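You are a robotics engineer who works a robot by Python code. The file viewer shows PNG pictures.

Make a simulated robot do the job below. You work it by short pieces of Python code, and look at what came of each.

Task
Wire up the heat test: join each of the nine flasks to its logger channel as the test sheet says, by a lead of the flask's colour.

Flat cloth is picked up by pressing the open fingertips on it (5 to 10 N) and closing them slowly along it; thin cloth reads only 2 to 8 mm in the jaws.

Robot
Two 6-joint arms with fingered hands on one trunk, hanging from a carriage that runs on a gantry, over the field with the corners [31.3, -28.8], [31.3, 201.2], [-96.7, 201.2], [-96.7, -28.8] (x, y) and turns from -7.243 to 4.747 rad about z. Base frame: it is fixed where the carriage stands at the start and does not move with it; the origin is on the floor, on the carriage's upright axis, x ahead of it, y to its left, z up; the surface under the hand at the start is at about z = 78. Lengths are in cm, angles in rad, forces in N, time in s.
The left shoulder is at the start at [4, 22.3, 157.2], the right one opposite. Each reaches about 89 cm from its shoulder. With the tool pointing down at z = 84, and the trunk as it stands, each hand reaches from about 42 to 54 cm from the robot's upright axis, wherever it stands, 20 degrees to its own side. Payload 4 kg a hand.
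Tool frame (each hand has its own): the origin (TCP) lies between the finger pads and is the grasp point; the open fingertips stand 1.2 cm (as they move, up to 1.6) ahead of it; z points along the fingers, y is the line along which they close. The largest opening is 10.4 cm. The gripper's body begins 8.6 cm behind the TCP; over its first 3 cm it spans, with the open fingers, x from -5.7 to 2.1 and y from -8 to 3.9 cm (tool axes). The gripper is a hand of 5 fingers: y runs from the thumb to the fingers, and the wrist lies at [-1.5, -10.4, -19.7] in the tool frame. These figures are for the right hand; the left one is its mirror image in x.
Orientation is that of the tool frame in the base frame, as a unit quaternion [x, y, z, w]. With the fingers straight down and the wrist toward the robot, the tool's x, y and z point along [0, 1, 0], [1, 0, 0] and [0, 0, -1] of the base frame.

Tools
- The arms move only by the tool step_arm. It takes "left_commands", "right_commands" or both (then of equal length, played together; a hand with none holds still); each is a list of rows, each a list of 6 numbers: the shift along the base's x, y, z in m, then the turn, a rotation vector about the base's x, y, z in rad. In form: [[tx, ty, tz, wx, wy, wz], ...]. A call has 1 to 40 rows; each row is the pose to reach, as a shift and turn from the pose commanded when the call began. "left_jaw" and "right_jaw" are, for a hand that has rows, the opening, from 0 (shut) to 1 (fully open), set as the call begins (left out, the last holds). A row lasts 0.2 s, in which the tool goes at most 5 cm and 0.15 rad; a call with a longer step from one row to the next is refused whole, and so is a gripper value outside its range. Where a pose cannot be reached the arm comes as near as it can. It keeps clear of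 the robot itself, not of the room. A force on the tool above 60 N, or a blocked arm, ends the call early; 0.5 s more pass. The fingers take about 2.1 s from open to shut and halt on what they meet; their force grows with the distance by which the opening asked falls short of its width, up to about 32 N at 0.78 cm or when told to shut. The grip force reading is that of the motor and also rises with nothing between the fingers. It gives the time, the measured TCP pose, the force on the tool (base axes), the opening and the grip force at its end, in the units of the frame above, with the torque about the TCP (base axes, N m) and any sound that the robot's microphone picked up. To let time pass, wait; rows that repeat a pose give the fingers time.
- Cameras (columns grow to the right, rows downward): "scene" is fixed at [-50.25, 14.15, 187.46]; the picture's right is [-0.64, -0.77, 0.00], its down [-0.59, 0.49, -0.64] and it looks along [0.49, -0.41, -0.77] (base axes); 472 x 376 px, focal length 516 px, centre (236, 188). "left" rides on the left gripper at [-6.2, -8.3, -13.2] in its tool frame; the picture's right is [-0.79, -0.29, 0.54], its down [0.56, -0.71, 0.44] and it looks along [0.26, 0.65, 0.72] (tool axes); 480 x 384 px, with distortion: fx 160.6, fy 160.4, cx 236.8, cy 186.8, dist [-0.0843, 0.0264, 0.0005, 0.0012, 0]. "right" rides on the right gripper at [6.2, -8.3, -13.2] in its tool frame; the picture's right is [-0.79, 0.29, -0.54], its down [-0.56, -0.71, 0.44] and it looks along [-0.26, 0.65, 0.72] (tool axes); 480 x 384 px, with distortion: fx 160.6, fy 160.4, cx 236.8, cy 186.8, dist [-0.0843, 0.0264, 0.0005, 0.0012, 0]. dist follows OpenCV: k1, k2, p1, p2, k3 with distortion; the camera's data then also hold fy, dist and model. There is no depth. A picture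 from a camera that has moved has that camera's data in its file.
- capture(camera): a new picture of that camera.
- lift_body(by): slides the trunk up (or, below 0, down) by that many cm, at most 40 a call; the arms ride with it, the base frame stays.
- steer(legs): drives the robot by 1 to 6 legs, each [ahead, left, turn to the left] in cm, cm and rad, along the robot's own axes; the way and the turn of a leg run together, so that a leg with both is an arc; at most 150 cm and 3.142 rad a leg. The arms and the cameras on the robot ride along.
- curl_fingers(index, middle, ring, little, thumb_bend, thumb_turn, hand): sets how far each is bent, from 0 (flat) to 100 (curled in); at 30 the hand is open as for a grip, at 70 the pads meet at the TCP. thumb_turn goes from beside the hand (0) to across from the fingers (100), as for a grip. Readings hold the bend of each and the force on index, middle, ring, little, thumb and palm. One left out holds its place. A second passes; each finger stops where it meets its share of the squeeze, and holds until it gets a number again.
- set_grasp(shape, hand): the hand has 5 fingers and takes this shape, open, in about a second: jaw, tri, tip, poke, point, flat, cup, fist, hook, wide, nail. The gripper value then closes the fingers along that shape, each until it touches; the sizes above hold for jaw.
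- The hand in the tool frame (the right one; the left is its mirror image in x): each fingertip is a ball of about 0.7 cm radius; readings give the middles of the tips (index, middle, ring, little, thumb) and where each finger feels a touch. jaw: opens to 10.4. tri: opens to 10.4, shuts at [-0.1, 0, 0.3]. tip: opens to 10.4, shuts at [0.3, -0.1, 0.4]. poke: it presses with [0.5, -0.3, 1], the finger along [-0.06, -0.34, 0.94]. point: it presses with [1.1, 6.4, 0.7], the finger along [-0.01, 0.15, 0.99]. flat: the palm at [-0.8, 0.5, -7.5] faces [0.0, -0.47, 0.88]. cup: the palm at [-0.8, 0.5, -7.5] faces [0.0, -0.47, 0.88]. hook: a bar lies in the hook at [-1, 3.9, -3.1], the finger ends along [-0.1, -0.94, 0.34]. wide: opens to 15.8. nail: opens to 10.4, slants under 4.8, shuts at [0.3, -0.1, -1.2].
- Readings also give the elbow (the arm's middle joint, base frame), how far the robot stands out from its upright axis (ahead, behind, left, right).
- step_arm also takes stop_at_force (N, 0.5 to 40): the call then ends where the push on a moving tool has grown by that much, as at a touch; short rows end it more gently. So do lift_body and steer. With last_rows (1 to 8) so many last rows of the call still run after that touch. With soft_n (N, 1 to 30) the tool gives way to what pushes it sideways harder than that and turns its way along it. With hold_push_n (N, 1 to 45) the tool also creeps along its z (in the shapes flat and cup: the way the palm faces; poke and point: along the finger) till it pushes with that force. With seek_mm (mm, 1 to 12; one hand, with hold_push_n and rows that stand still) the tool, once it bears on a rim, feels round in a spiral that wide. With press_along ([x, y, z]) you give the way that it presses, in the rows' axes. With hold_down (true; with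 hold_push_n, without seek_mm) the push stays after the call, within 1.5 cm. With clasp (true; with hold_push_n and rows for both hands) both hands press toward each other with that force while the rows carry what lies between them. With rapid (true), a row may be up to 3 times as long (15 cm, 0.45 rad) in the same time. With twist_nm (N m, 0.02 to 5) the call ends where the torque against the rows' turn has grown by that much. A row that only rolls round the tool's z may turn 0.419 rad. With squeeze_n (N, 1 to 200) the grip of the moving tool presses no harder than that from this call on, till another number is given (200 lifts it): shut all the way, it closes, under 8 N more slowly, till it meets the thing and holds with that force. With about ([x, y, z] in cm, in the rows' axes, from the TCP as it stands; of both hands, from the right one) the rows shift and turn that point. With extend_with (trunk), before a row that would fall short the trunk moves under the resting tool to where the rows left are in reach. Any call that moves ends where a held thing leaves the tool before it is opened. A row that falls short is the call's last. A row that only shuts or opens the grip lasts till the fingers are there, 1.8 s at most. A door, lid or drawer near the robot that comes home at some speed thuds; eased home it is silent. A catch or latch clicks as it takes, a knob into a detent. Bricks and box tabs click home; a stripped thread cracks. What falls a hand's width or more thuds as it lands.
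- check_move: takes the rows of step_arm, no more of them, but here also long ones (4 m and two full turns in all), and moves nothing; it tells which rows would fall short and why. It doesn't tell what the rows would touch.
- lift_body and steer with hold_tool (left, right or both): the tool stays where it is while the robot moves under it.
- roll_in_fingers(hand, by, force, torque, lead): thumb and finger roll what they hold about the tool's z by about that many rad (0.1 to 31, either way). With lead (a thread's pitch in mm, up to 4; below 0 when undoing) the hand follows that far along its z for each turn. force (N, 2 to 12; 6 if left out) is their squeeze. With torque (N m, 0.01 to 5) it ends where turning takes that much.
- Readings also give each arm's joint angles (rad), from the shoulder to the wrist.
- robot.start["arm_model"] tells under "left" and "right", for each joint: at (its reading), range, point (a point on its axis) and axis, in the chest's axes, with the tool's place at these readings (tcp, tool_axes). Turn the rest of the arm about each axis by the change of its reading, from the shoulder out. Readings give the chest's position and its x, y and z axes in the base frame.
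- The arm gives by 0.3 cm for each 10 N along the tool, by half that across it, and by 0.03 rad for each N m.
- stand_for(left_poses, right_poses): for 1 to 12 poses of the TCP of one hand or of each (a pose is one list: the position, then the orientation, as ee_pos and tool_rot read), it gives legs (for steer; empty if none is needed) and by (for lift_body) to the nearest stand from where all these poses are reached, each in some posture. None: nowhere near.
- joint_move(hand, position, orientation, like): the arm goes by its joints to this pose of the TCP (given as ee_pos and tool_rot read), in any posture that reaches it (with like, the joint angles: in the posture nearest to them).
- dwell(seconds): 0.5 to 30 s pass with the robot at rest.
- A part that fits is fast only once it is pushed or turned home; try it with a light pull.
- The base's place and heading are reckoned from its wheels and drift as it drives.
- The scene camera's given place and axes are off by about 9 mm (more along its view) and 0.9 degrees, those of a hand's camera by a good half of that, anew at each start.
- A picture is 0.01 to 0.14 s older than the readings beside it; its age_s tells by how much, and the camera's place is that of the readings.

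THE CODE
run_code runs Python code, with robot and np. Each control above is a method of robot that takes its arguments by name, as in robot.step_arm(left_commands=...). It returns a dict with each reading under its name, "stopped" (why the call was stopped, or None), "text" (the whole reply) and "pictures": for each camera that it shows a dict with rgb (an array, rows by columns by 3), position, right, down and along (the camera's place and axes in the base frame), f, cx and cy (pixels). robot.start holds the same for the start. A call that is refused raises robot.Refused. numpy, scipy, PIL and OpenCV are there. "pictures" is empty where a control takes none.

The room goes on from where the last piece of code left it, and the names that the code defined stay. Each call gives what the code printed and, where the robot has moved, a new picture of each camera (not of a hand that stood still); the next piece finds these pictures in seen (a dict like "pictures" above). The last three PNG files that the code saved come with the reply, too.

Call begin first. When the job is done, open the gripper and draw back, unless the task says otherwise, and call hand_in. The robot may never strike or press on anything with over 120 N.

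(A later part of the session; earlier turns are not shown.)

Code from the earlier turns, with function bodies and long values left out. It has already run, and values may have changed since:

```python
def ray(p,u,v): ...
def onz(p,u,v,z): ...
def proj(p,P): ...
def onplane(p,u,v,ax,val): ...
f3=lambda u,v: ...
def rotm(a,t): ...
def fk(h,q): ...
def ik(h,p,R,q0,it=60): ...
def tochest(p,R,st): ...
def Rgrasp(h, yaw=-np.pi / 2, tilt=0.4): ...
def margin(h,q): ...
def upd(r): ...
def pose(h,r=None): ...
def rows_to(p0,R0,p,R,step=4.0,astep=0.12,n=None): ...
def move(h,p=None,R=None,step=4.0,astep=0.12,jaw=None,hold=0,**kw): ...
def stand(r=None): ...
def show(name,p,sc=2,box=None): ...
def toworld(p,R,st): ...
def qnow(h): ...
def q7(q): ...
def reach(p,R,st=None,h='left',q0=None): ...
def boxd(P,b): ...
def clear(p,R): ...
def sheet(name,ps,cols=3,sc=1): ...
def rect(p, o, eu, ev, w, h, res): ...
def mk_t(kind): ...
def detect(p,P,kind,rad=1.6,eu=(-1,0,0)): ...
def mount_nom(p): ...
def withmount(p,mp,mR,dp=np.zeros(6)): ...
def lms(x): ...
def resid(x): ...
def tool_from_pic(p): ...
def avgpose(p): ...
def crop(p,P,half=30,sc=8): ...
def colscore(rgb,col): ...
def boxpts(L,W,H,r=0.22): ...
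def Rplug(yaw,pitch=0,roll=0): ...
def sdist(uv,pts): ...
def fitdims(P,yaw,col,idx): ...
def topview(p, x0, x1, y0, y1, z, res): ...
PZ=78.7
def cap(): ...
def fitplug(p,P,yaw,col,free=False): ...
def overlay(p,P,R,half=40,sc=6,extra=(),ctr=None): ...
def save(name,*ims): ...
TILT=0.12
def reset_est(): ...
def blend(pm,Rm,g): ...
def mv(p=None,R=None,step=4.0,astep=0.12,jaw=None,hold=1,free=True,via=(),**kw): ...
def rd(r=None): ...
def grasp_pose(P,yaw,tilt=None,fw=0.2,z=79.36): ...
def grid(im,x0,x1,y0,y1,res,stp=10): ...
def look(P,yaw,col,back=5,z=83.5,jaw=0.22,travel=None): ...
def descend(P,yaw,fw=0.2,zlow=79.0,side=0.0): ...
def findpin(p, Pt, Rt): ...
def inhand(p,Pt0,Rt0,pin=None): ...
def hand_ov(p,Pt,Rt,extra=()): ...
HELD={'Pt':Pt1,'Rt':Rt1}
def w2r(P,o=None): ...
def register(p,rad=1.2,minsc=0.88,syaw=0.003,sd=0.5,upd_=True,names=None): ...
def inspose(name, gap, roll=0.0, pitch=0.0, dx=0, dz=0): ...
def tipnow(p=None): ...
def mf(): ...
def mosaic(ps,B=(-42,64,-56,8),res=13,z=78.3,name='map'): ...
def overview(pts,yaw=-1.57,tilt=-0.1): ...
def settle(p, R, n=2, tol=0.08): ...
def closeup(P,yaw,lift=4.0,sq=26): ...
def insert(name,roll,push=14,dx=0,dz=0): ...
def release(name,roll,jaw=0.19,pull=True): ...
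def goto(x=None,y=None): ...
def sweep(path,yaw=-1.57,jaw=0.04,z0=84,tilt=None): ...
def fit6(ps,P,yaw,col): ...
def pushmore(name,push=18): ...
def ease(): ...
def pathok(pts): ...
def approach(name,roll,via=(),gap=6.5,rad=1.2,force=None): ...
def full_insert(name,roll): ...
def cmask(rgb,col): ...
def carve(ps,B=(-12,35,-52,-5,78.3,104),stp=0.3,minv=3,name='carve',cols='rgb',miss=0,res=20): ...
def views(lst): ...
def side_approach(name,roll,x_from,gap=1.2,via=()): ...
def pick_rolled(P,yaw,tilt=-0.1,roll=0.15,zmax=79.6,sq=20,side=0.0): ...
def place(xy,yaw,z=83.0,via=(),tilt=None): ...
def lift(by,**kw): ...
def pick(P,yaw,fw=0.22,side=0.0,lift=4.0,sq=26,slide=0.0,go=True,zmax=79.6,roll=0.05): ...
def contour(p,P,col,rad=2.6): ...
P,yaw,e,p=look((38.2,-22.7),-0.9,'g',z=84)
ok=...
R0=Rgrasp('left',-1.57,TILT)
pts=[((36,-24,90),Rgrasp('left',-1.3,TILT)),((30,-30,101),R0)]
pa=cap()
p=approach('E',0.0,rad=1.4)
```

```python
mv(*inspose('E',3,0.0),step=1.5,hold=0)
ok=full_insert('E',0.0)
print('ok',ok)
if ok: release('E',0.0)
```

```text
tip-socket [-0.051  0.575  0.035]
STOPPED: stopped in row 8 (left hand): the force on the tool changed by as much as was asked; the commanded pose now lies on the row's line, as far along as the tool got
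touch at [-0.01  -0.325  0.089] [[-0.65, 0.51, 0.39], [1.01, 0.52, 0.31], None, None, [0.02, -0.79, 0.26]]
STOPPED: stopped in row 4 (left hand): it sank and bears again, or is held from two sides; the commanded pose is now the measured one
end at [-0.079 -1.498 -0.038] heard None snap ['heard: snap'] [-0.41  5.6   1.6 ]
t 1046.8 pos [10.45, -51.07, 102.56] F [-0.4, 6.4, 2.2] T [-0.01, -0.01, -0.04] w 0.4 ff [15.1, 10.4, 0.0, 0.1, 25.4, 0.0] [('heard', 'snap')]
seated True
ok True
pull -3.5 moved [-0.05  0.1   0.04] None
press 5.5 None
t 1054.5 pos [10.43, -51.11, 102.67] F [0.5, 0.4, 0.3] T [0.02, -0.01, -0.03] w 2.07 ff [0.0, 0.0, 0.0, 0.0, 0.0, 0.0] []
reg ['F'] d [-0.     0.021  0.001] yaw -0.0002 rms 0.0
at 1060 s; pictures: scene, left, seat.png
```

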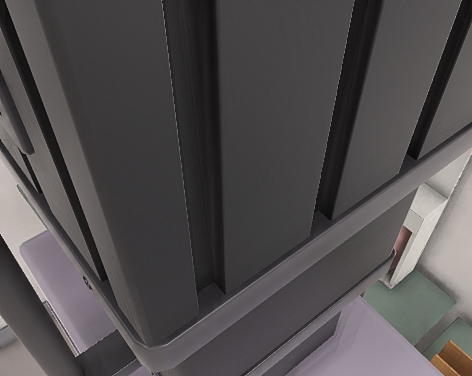

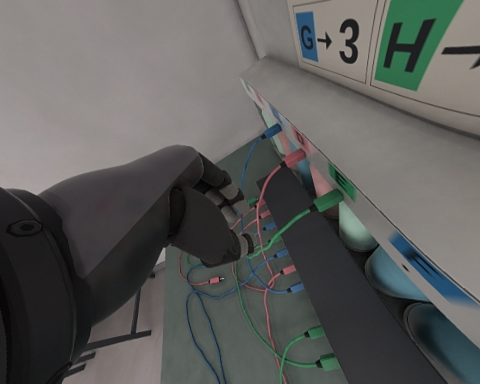

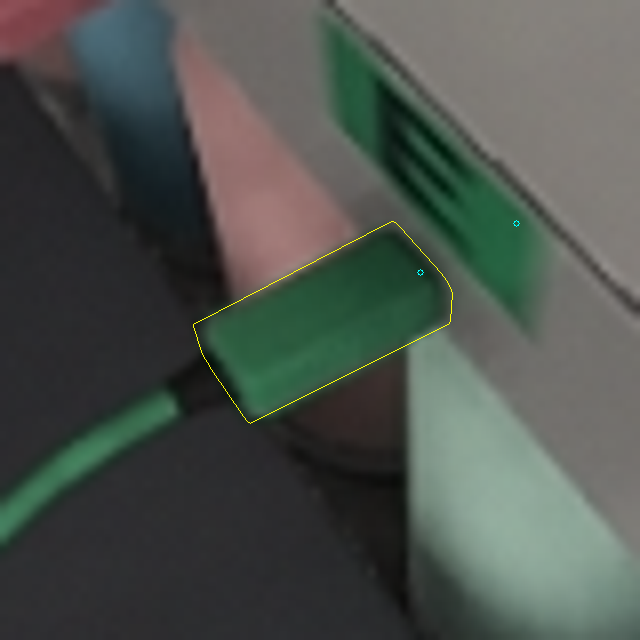

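```python
import inspect
print(pose('left'), stand())
```

```text
(array([ 10.34, -42.18, 106.38]), array([[-0.031,  0.999,  0.03 ],
       [ 0.996,  0.034, -0.084],
       [-0.085,  0.027, -0.996]])) (-37.97, 4.97, -1.591, 145.38)
at 1060 s; pictures: none, as the robot has not moved
```

```python
R=Rgrasp('left',-1.57,TILT)
mv((10,-33,106),R,step=3,stop_at_force=4); goto(x=-45,y=13); lift(-3); print(pose('left')[0])
ps=views((((12,-17,99),-1.57,TILT),((2,-14,96),-1.57,TILT),((-7,-14,94),-1.9,TILT)))
mosaic(ps,B=(-28,42,-46,2),res=16); sheet('sh',ps,2,1.5)
```

```text
stand (-45.15, 12.8, -1.599, 145.35)
[  2.79 -25.28 102.91]
skip (12, -17, 99) -1
at 1069 s; pictures: scene, right, left, map.png, sh.png
```

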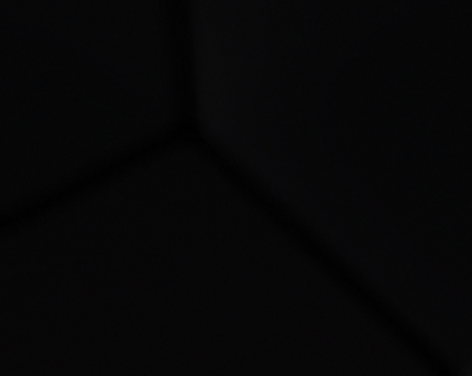

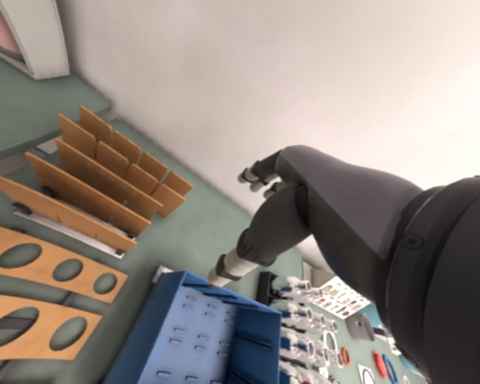

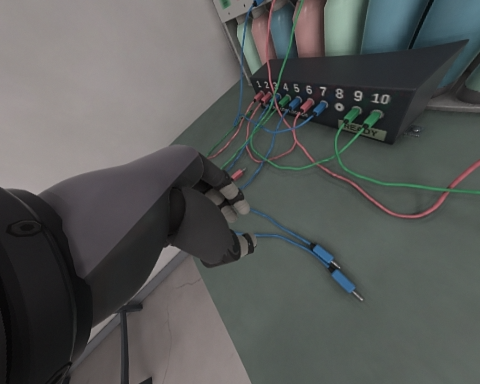

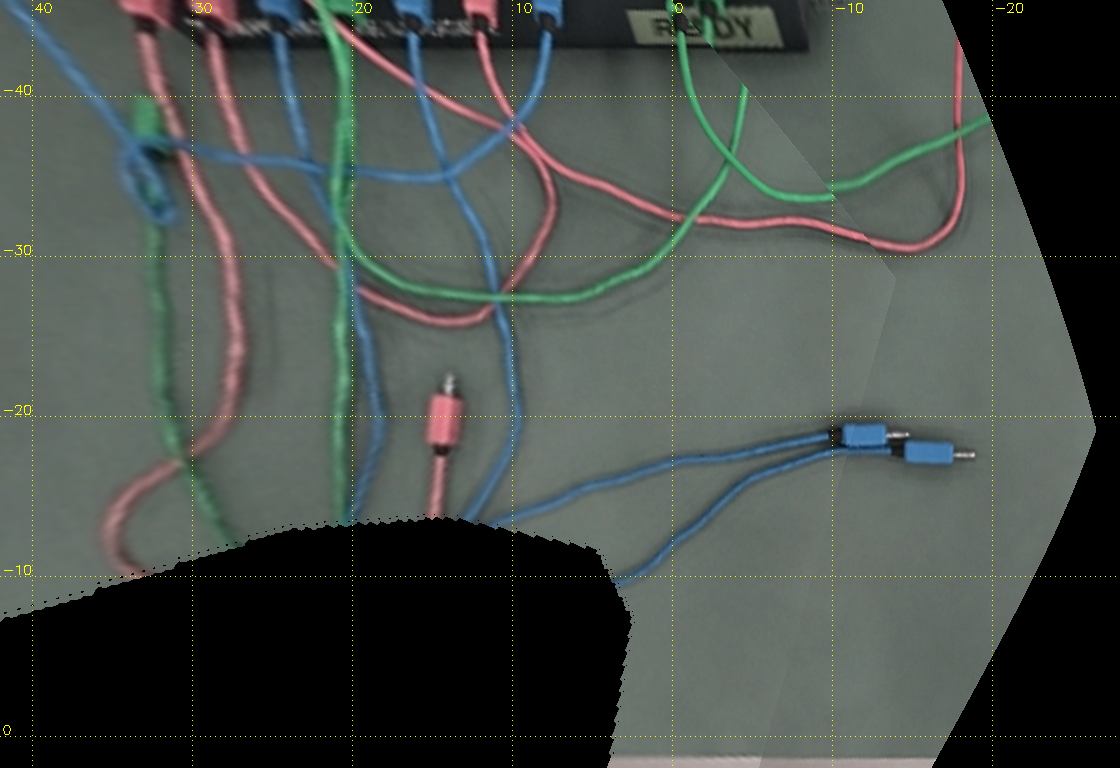

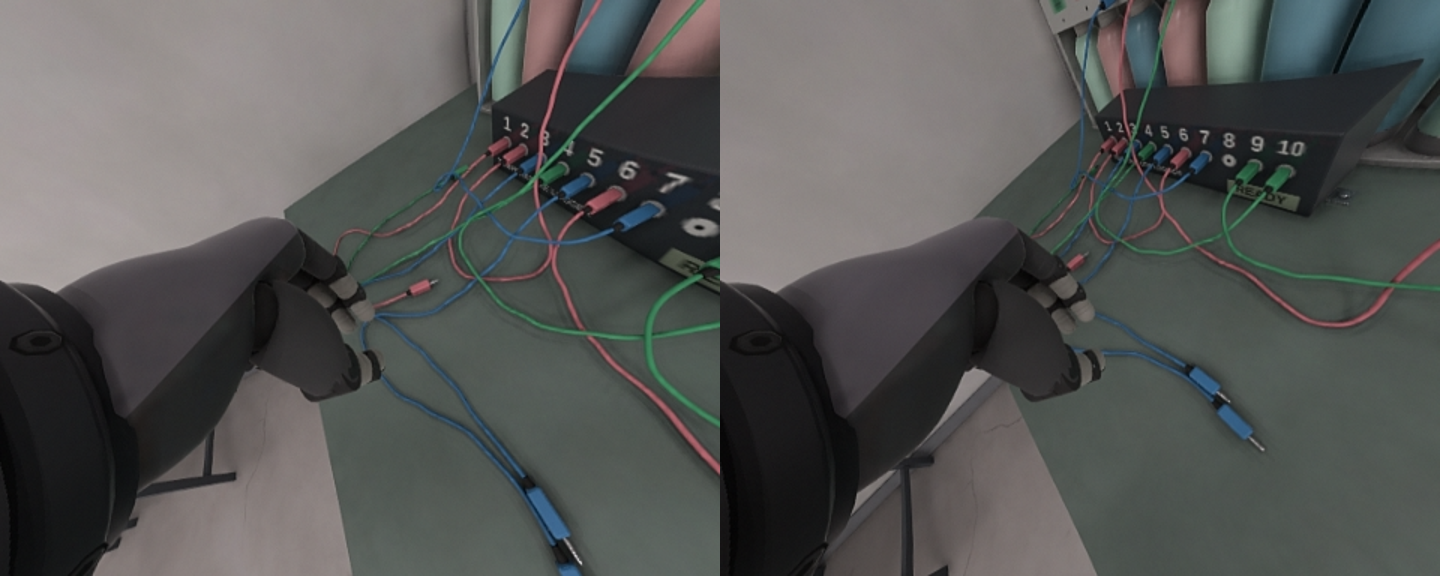

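```python
goto(x=-58,y=14); print(pose('left')[0])
for yw in (-2.6,-3.13):
    R=Rgrasp('left',yw,TILT)
    print(yw,[round(pathok([((x,y,z),R)]),2) for x,y,z in ((-11,-17.7,90),(-11,-17.7,83.5),(-16,-17.7,79.3),(-16,-17.7,90))])
```

```text
stand (-57.91, 13.97, -1.594, 142.35)
[-19.56 -12.8   93.96]
-2.6 [np.float64(0.37), np.float64(0.41), np.float64(0.43), np.float64(0.36)]
-3.13 [np.float64(0.35), np.float64(0.4), np.float64(0.42), np.float64(0.35)]
at 1071 s; pictures: scene, right, left
```

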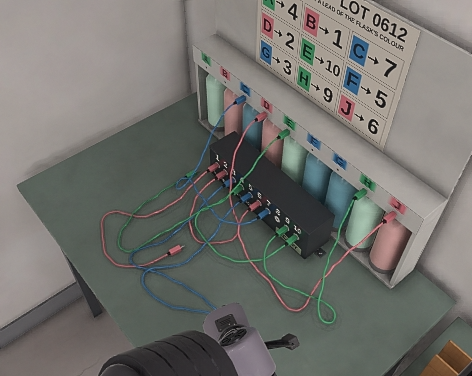

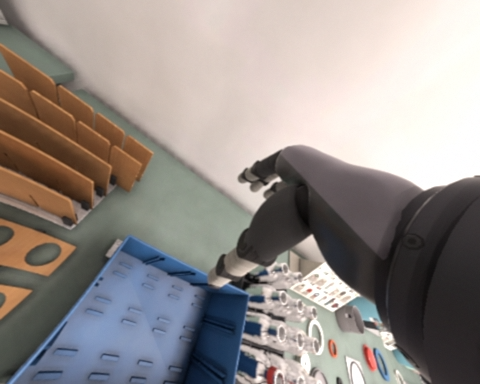

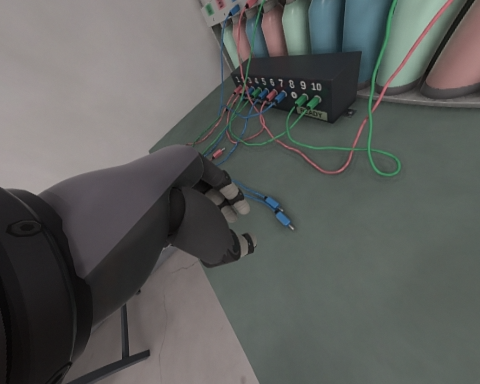

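```python
show('sc',seen['scene'],4,(90,130,350,340))
P,yaw,e,p=look((-16,-17.7),-3.13,'b',back=5,z=83.5,jaw=0.22,travel=90)
mosaic([p],B=(-24,-4,-26,-10),res=40,z=78.9)
```

```text
plug [-16.172 -17.835  78.7  ] -3.222 (0.36, 0.79)
at 1074 s; pictures: scene, left, sc.png, ov.png, map.png
```

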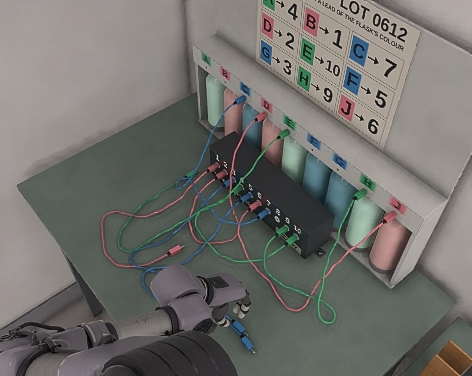

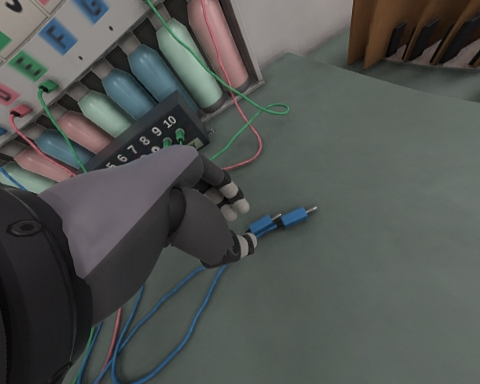

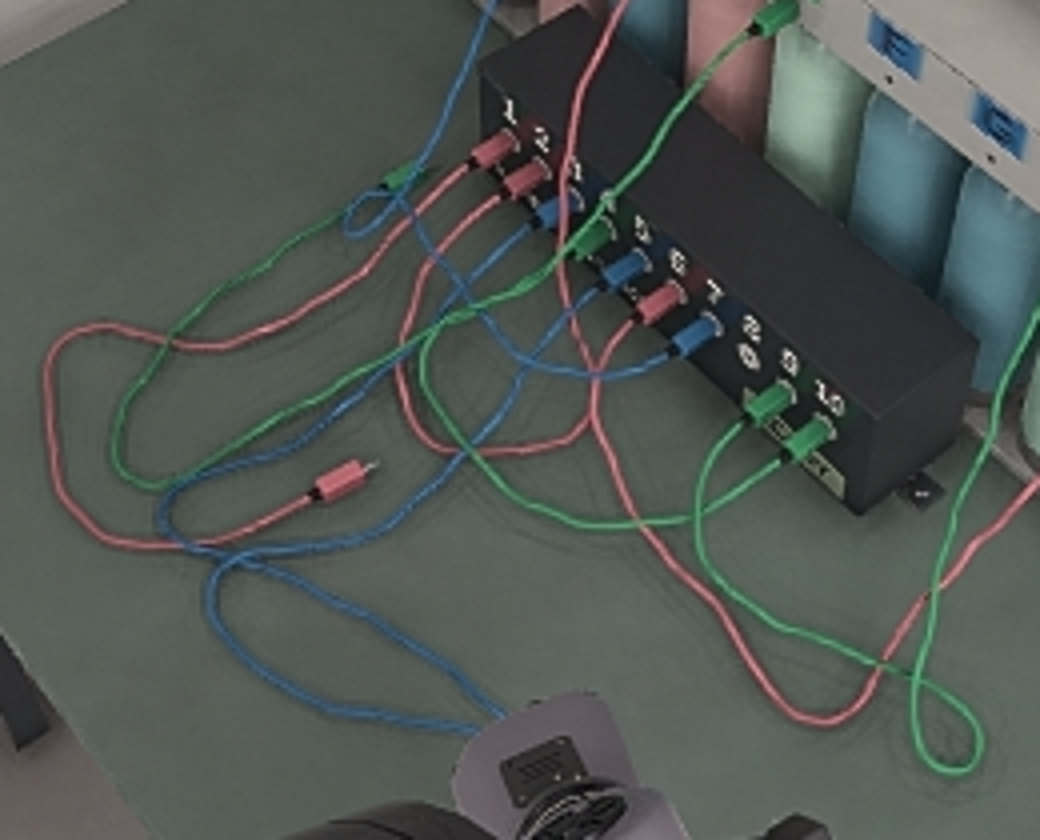

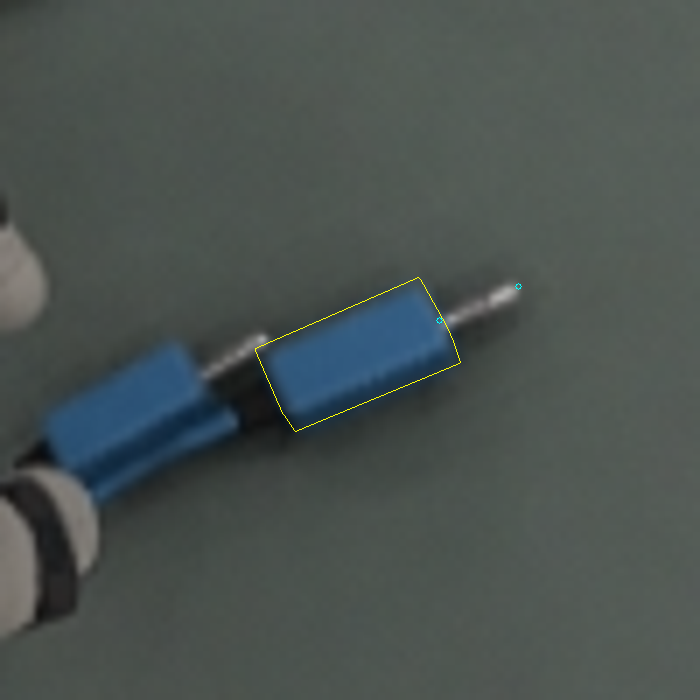

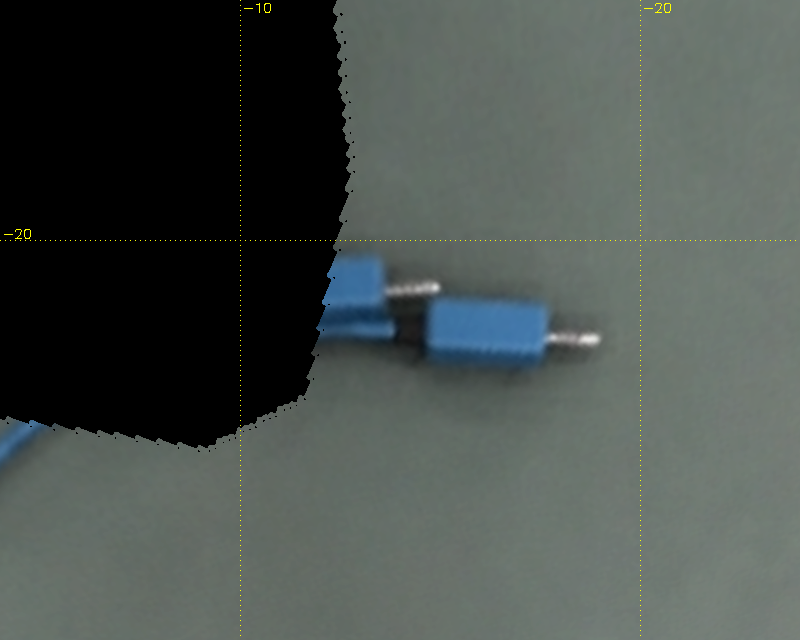

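```python
f=np.array([np.cos(yaw),np.sin(yaw),0])
ok=pick(P+f*0.5,yaw,fw=0.22,lift=4); print(ok)
```

```text
STOPPED: stopped in row 11 (left hand): the force on the tool changed by as much as was asked; the commanded pose now lies on the row's line, as far along as the tool got
down at [-16.505 -17.806  79.34 ] err [-0.062 -0.06  -0.061] [None, None, None, None, [0.61, -2.05, 1.15]]
  adj [-16.45, -17.81, 79.3] [-1.45  0.7   5.92] [None, None, None, None, [0.49, -2.05, 1.21]]
t 1083.2 pos [-16.42, -17.8, 83.25] F [0.3, 0.4, 0.0] T [0.01, 0.0, 0.01] w 0.43 ff [14.0, 12.2, 0.0, 0.0, 26.1, 0.0] []
[[-0.64, 1.05, 0.43], [0.92, 1.03, 0.38], [2.73, -0.62, -6.51], [4.36, -0.77, -7.0], [-0.03, -1.18, 0.36]] [[-0.58, 0.63, 0.37], [1.0, 0.51, 0.36], None, None, [-0.02, -0.78, 0.25]]
inhand d [-0.21  -0.216  0.013  0.029  0.018] res [ 0.8  2.5 -1.5  0.   0.4  0.6 -1.4  0.1  0.5] pin ref 0 tip [-2.895  0.015  0.822]
False
at 1083 s; pictures: scene, left, held.png
```

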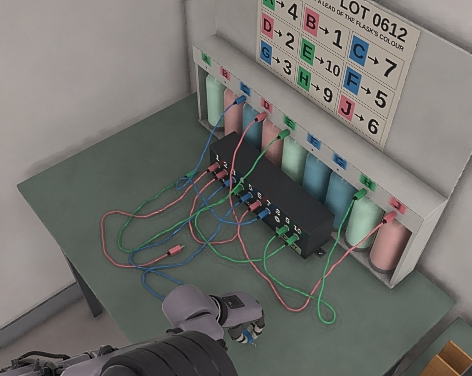

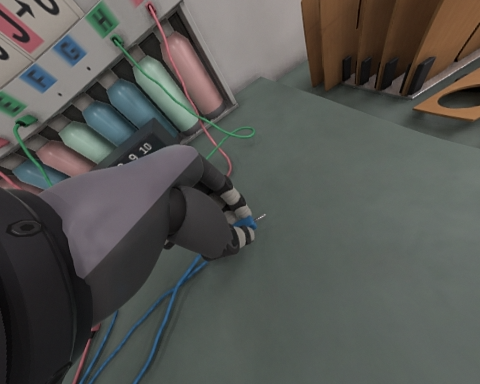

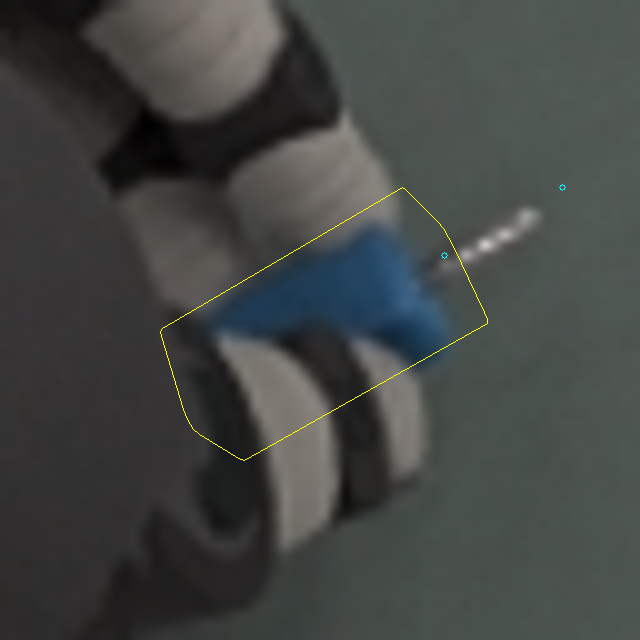

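```python
place((-14,-11),-2.7,z=83.2)
P,yaw,e,p=look((-13.9,-11),-2.7,'b',back=5,z=83.5,jaw=0.22)
show('sc',cap and robot.capture(camera='scene')['pictures']['scene'],4,(90,150,350,360))
```

```text
margin 0.38
STOPPED: stopped in row 6 (left hand): the force on the tool changed by as much as was asked; the commanded pose now lies on the row's line, as far along as the tool got
t 1088.2 pos [-13.87, -11.06, 79.22] F [-0.1, 0.4, 1.4] T [0.01, -0.01, 0.01] w 0.43 ff [15.0, 13.2, 0.0, 0.0, 26.7, 0.0] []
plug [-14.039 -10.91   78.7  ] -3.353 (0.43, 0.71)
at 1093 s; pictures: scene, left, ov.png, sc.png
```

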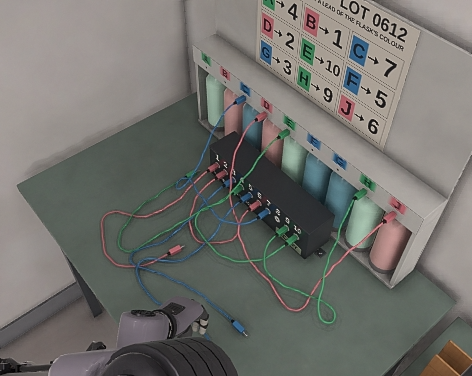

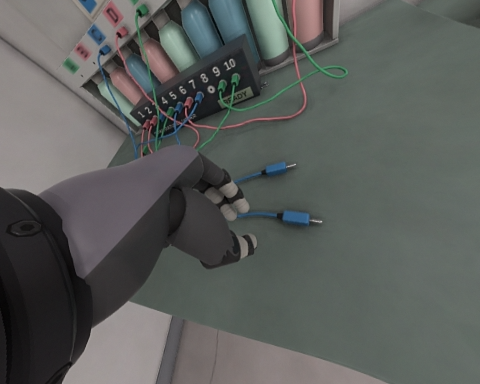

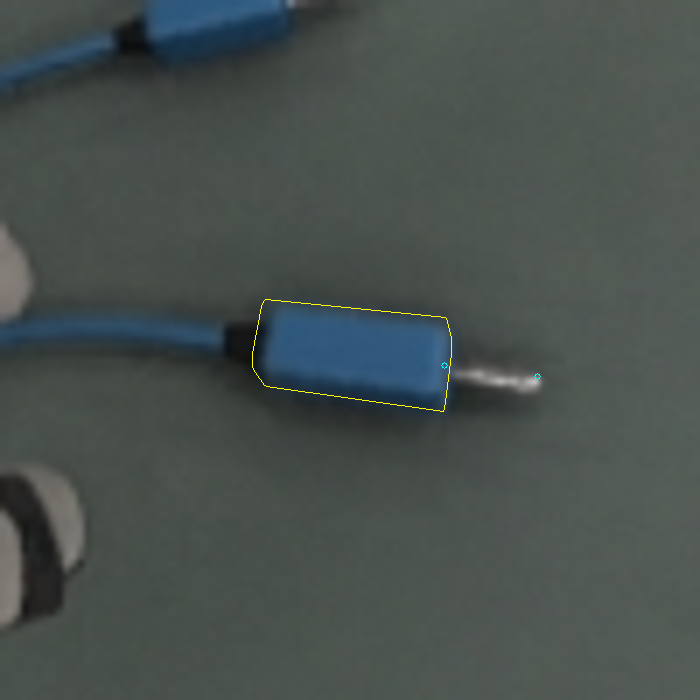

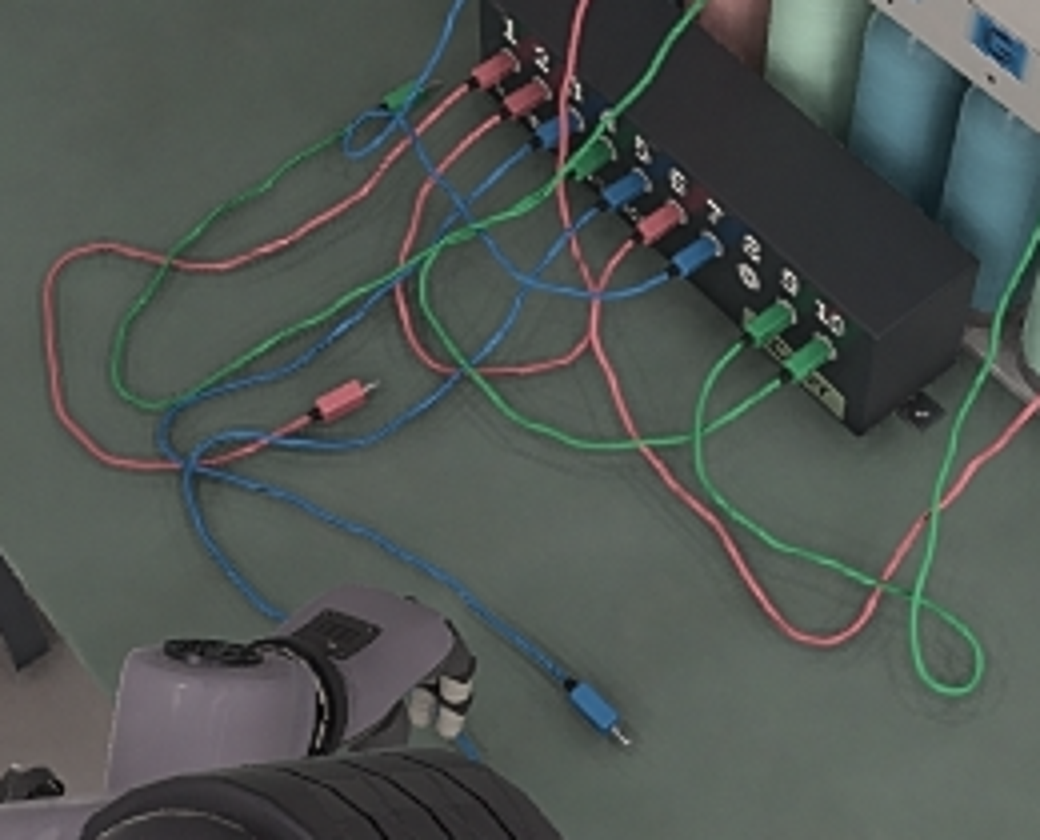

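```python
print([round(pathok([((x,y,z),Rgrasp('left',-3.35,TILT))]),2) for x,y,z in ((-9,-12,83.5),(-14,-11,79.3))])
P,yaw,e,p=look(P[:2],yaw,'b',back=5,z=83.5,jaw=0.22)
if e[1]>0.68:
    ok=pick(P,yaw,fw=0.22,lift=4); print(ok)
```

```text
[np.float64(0.22), np.float64(0.25)]
plug [-14.238 -10.858  78.7  ] -3.4 (0.34, 0.84)
STOPPED: stopped in row 10 (left hand): the force on the tool changed by as much as was asked; the commanded pose now lies on the row's line, as far along as the tool got
down at [-13.965 -11.031  79.309] err [ 0.084  0.04  -0.043] [None, None, None, None, [0.65, -2.06, 1.11]]
  adj [-13.95, -11.03, 79.3] [0.6  0.32 4.57] [None, None, None, None, [0.58, -2.09, 1.19]]
t 1102.8 pos [-14.04, -10.95, 83.15] F [0.2, -0.2, 0.1] T [-0.03, -0.01, 0.0] w 0.64 ff [12.3, 12.2, 0.1, 0.1, 24.6, 0.0] []
[[-0.69, 0.91, 0.4], [0.93, 1.02, 0.42], [2.65, -0.44, -6.5], [4.31, -0.81, -7.03], [0.01, -1.22, 0.31]] [[-0.69, 0.6, 0.41], [1.01, 0.48, 0.37], None, None, [0.05, -0.75, 0.26]]
inhand d [-0.019 -0.075  0.093  0.005  0.032] res [ 0.   0.7  0.1  0.8  1.8  0.1 -0.1  0.9  0.9] pin ref 35 tip [-3.088 -0.071  0.718]
True
at 1103 s; pictures: scene, left, ov.png, held.png
```

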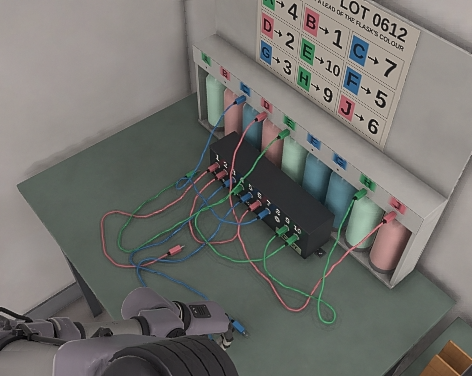

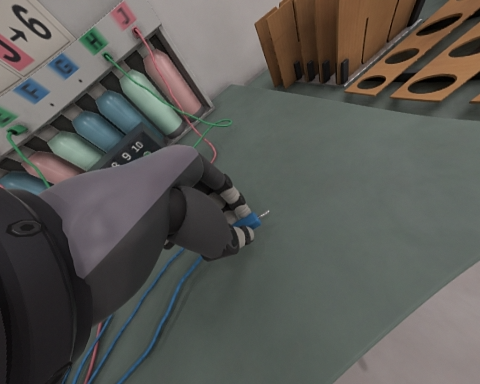

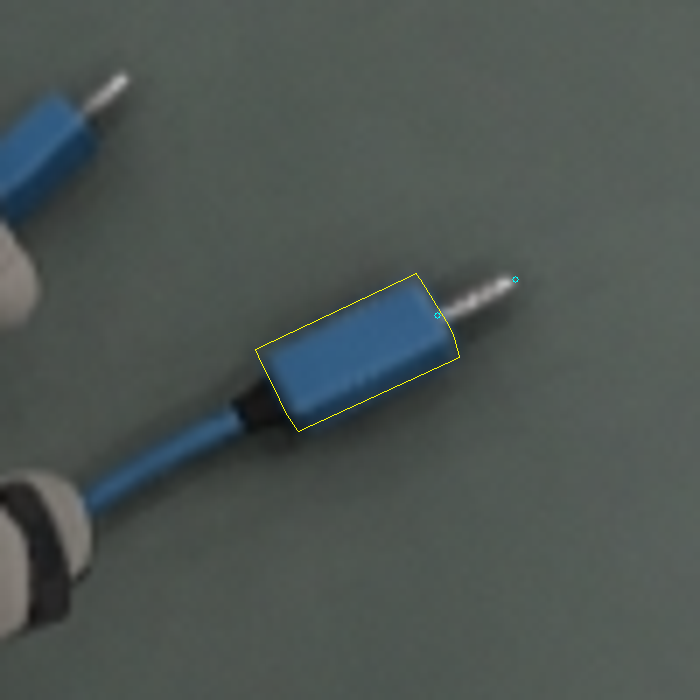

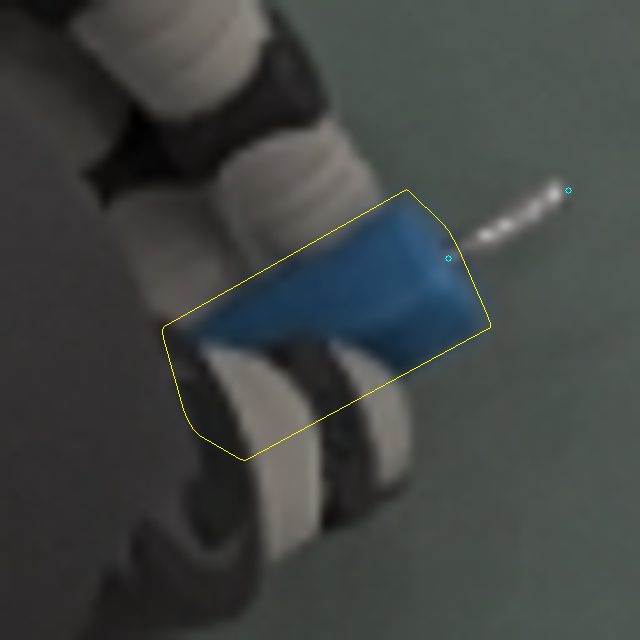

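```python
path=[((-11,-13,90),Rgrasp('left',-3.0,TILT)),((-8,-19,97),Rgrasp('left',-2.2,TILT)),((-6,-24,101),Rgrasp('left',-1.57,TILT))]
print(pathok(path))
if pathok(path)>0.1:
    mv(*path[-1],via=path[:-1],step=2.5,stop_at_force=3); rd()
show('sc',robot.capture(camera='scene')['pictures']['scene'],4,(90,130,350,340))
```

```text
0.16
t 1113.0 pos [-6.01, -23.95, 100.94] F [0.3, 0.1, -0.8] T [0.01, 0.01, 0.0] w 0.61 ff [12.2, 12.1, 0.0, 0.0, 24.3, 0.0] []
at 1113 s; pictures: scene, left, sc.png
```

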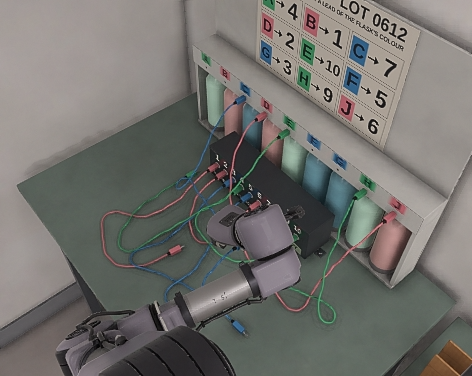

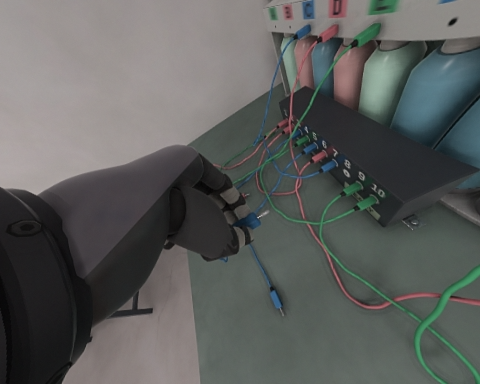

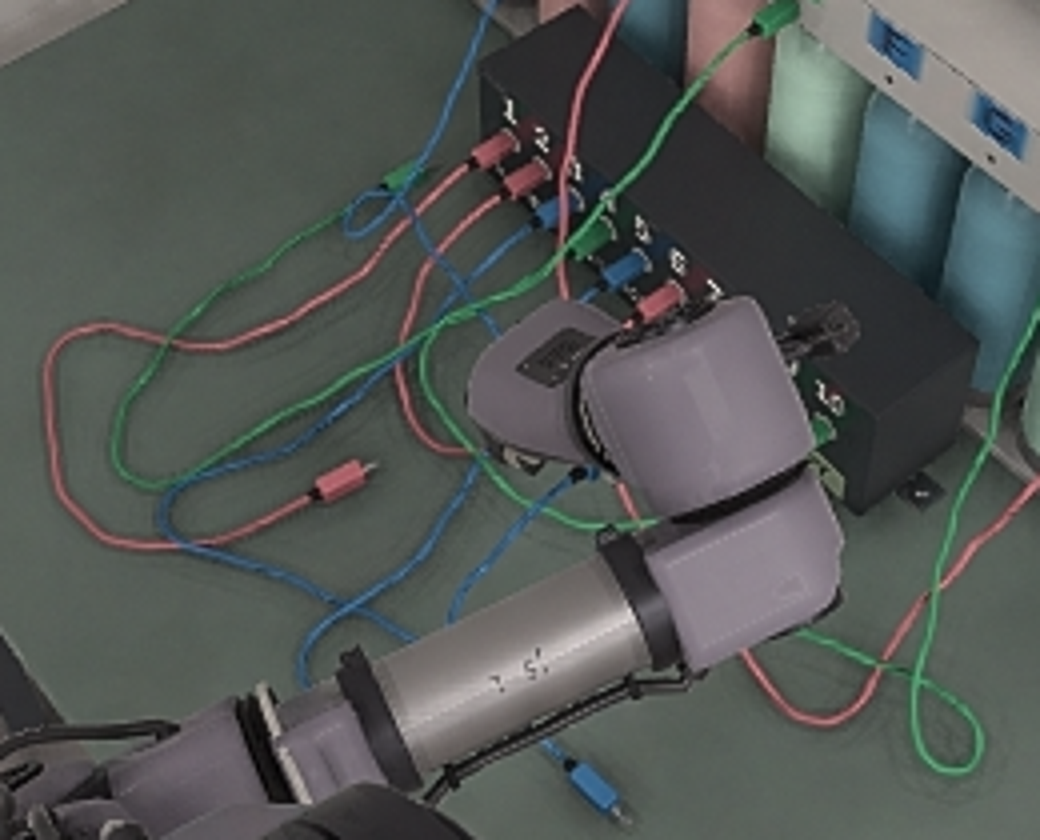

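```python
mv((-8,-24,101),step=2); lift(3); goto(x=-48,y=5); print(pose('left')[0])
p=approach('F',0.0,force=4,rad=1.4)
inhand(p,HELD['Pt'],HELD['Rt']); save('app',hand_ov(p,HELD['Pt'],HELD['Rt']))
```

```text
stand (-48.07, 5.22, -1.593, 145.12)
[  1.9  -32.64 104.17]
path margin 0.23
reg ['F', 'G'] d [0.066 0.04  0.003] yaw 0.0002 rms 0.01
t 1122.2 pos [2.54, -43.01, 102.46] F [-0.8, 0.0, 0.1] T [0.01, -0.02, 0.02] w 0.53 ff [13.2, 12.0, 0.1, 0.0, 25.1, 0.0] []
inhand d [ 0.007 -0.041  0.048  0.003  0.005] res [-0.  -0.9  0.8  0.4  0.2  0.2  0.   0.5  0.1] pin ref 35 tip [-3.101 -0.1    0.655]
at 1122 s; pictures: scene, right, left, app.png
```

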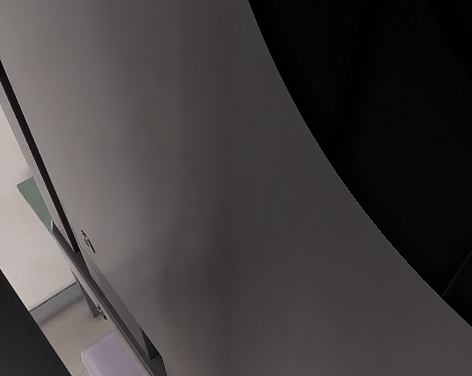

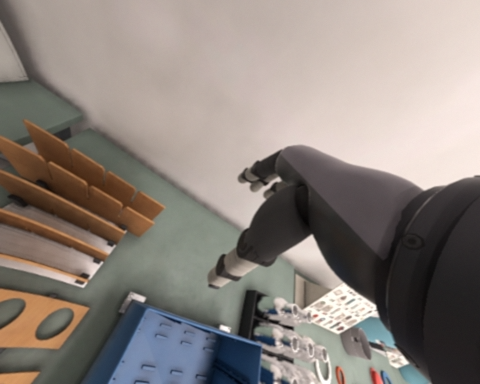

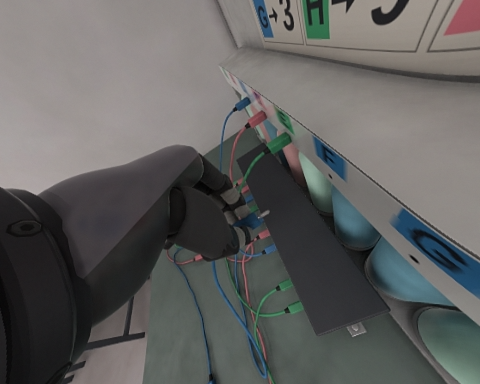

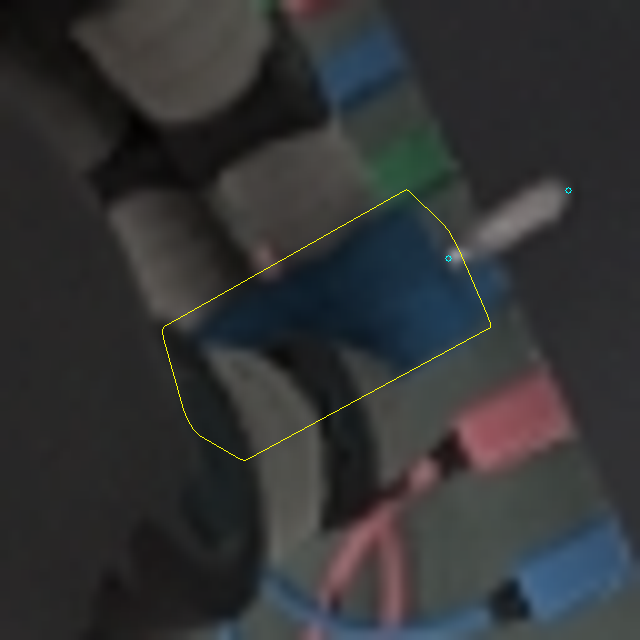

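```python
mv(*inspose('F',3,0.0),step=1.5,hold=0)
ok=full_insert('F',0.0)
print('ok',ok)
if ok: release('F',0.0)
```

```text
tip-socket [-0.085  0.542 -0.082]
STOPPED: stopped in row 8 (left hand): the force on the tool changed by as much as was asked; the commanded pose now lies on the row's line, as far along as the tool got
touch at [ 0.026 -0.121 -0.022] [[-0.58, 0.53, 0.24], [0.95, 0.49, 0.41], None, None, [0.02, -0.64, 0.33]]
STOPPED: stopped in row 4 (left hand): it sank and bears again, or is held from two sides; the commanded pose is now the measured one
end at [-0.06  -1.592  0.177] heard None snap ['heard: snap'] [-0.05  4.98  0.4 ]
t 1135.9 pos [2.52, -51.2, 102.75] F [-0.4, 5.8, -0.2] T [0.02, 0.06, -0.01] w 0.63 ff [13.3, 10.9, 0.0, 0.1, 24.7, 0.1] [('heard', 'snap')]
seated True
ok True
pull -2.3 moved [ 0.    0.06 -0.01] None
press 4.1 None
t 1141.7 pos [2.63, -51.22, 102.79] F [1.0, 2.5, 0.9] T [-0.06, 0.03, 0.11] w 2.05 ff [2.5, 0.0, 0.1, 0.0, 0.0, 0.0] []
reg ['G'] d [ 0.041  0.044 -0.   ] yaw 0.0002 rms 0.0
at 1148 s; pictures: scene, left, seat.png
```

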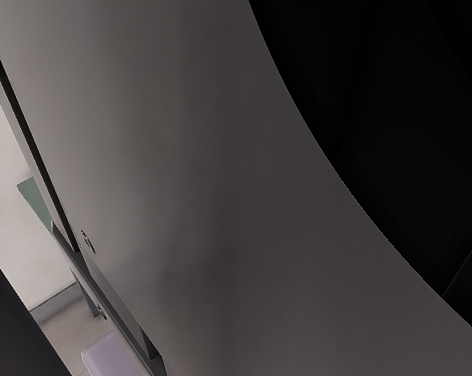

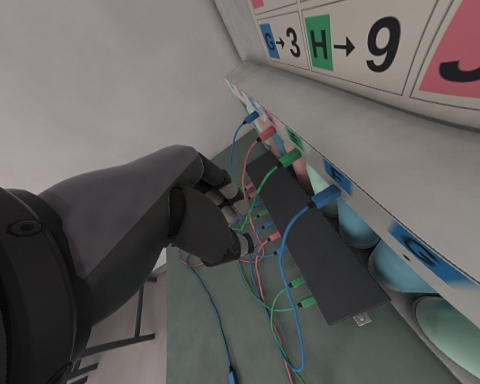

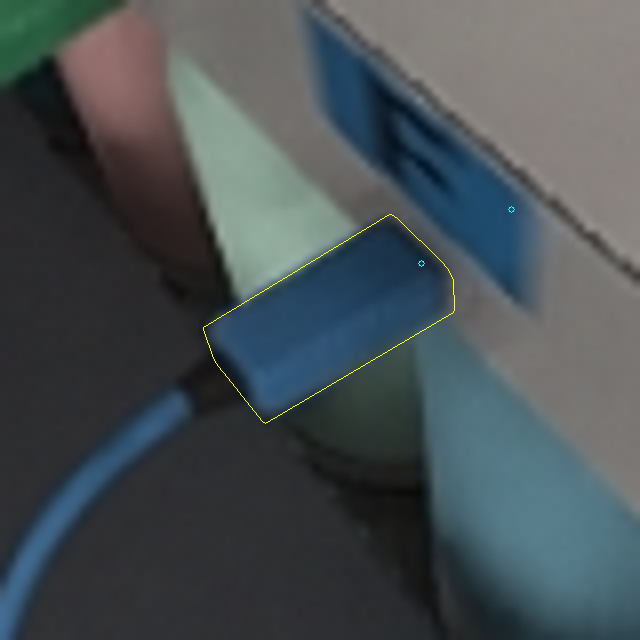

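```python
R=Rgrasp('left',-1.57,TILT)
mv((2,-33,106),R,step=3,stop_at_force=4); goto(x=-58,y=14); lift(-3); print(pose('left')[0])
path=[((-9,-17,96),Rgrasp('left',-2.3,TILT))]; print(pathok(path))
mv(*path[-1],step=3,hold=2); p=cap()
mosaic([p],B=(-28,16,-40,-4),res=20,z=78.7)
show('sc',robot.capture(camera='scene')['pictures']['scene'],4,(90,130,350,340))
```

```text
stand (-58.12, 14.25, -1.589, 145.09)
[ -7.98 -24.07 102.97]
0.27
at 1157 s; pictures: scene, right, left, map.png, sc.png
```

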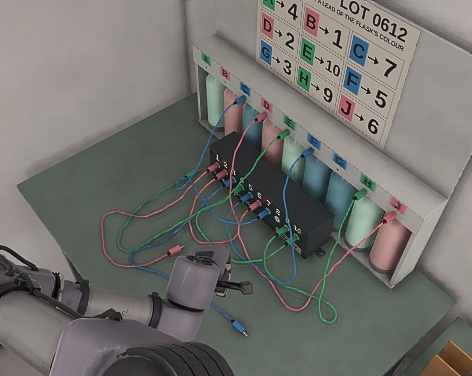

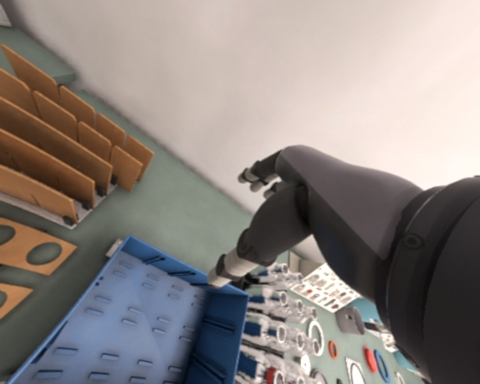

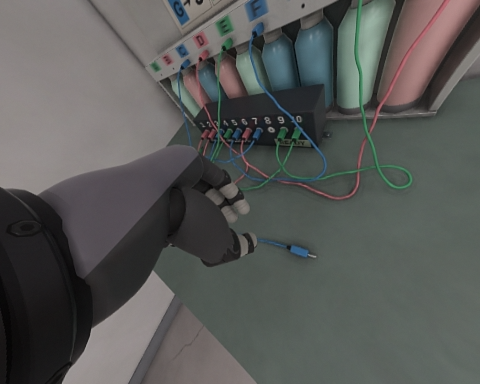

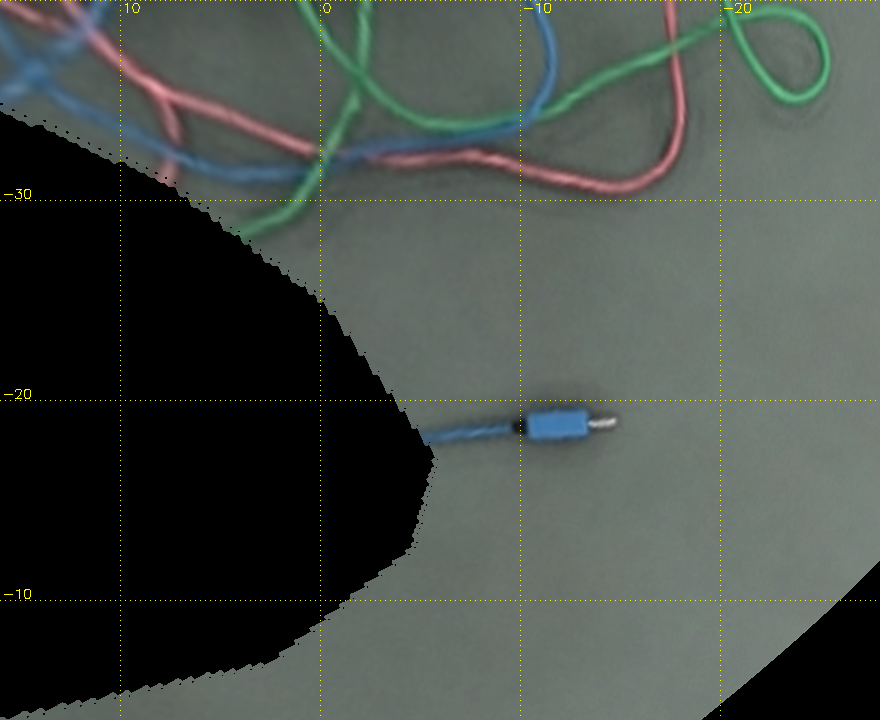

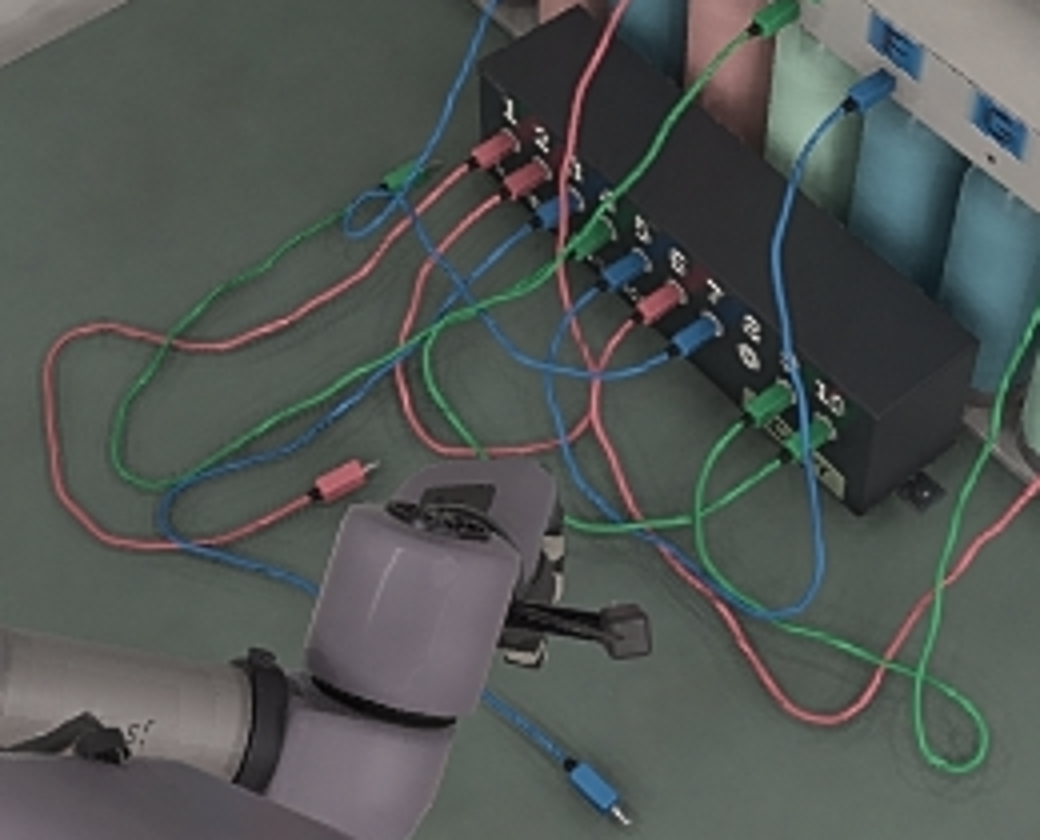

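```python
P,yaw,e,p=look((-11.9,-18.8),-3.08,'b',back=5,z=83.5,jaw=0.22,travel=90)
if e[1]>0.68:
    ok=pick(P,yaw,fw=0.22,lift=4); print(ok)
```

```text
plug [-11.996 -18.789  78.7  ] -3.086 (0.29, 0.86)
STOPPED: stopped in row 10 (left hand): the force on the tool changed by as much as was asked; the commanded pose now lies on the row's line, as far along as the tool got
down at [-11.699 -18.845  79.343] err [ 0.064  0.016 -0.075] [None, None, None, None, [0.6, -2.11, 1.13]]
  adj [-11.76, -18.9, 79.34] [-0.73  1.08  2.91] [None, None, None, None, [0.54, -2.1, 1.08]]
t 1167.8 pos [-11.76, -18.9, 83.21] F [0.6, -1.1, -0.4] T [0.01, 0.05, 0.0] w 0.67 ff [12.8, 12.6, 0.0, 0.1, 25.5, 0.0] []
[[-0.6, 1.12, 0.48], [1.02, 1.0, 0.43], [2.68, -0.53, -6.49], [4.32, -0.79, -7.01], [0.04, -1.08, 0.4]] [[-0.71, 0.71, 0.25], [1.05, 0.52, 0.4], None, None, [0.03, -0.59, 0.39]]
inhand d [-0.046  0.142  0.054  0.07   0.016] res [ 0.1  0.1  0.2  0.5 -0.2  1.4 -0.3  0.5  0.5] pin ref 35 tip [-3.063  0.211  0.955]
True
at 1168 s; pictures: scene, left, ov.png, held.png
```

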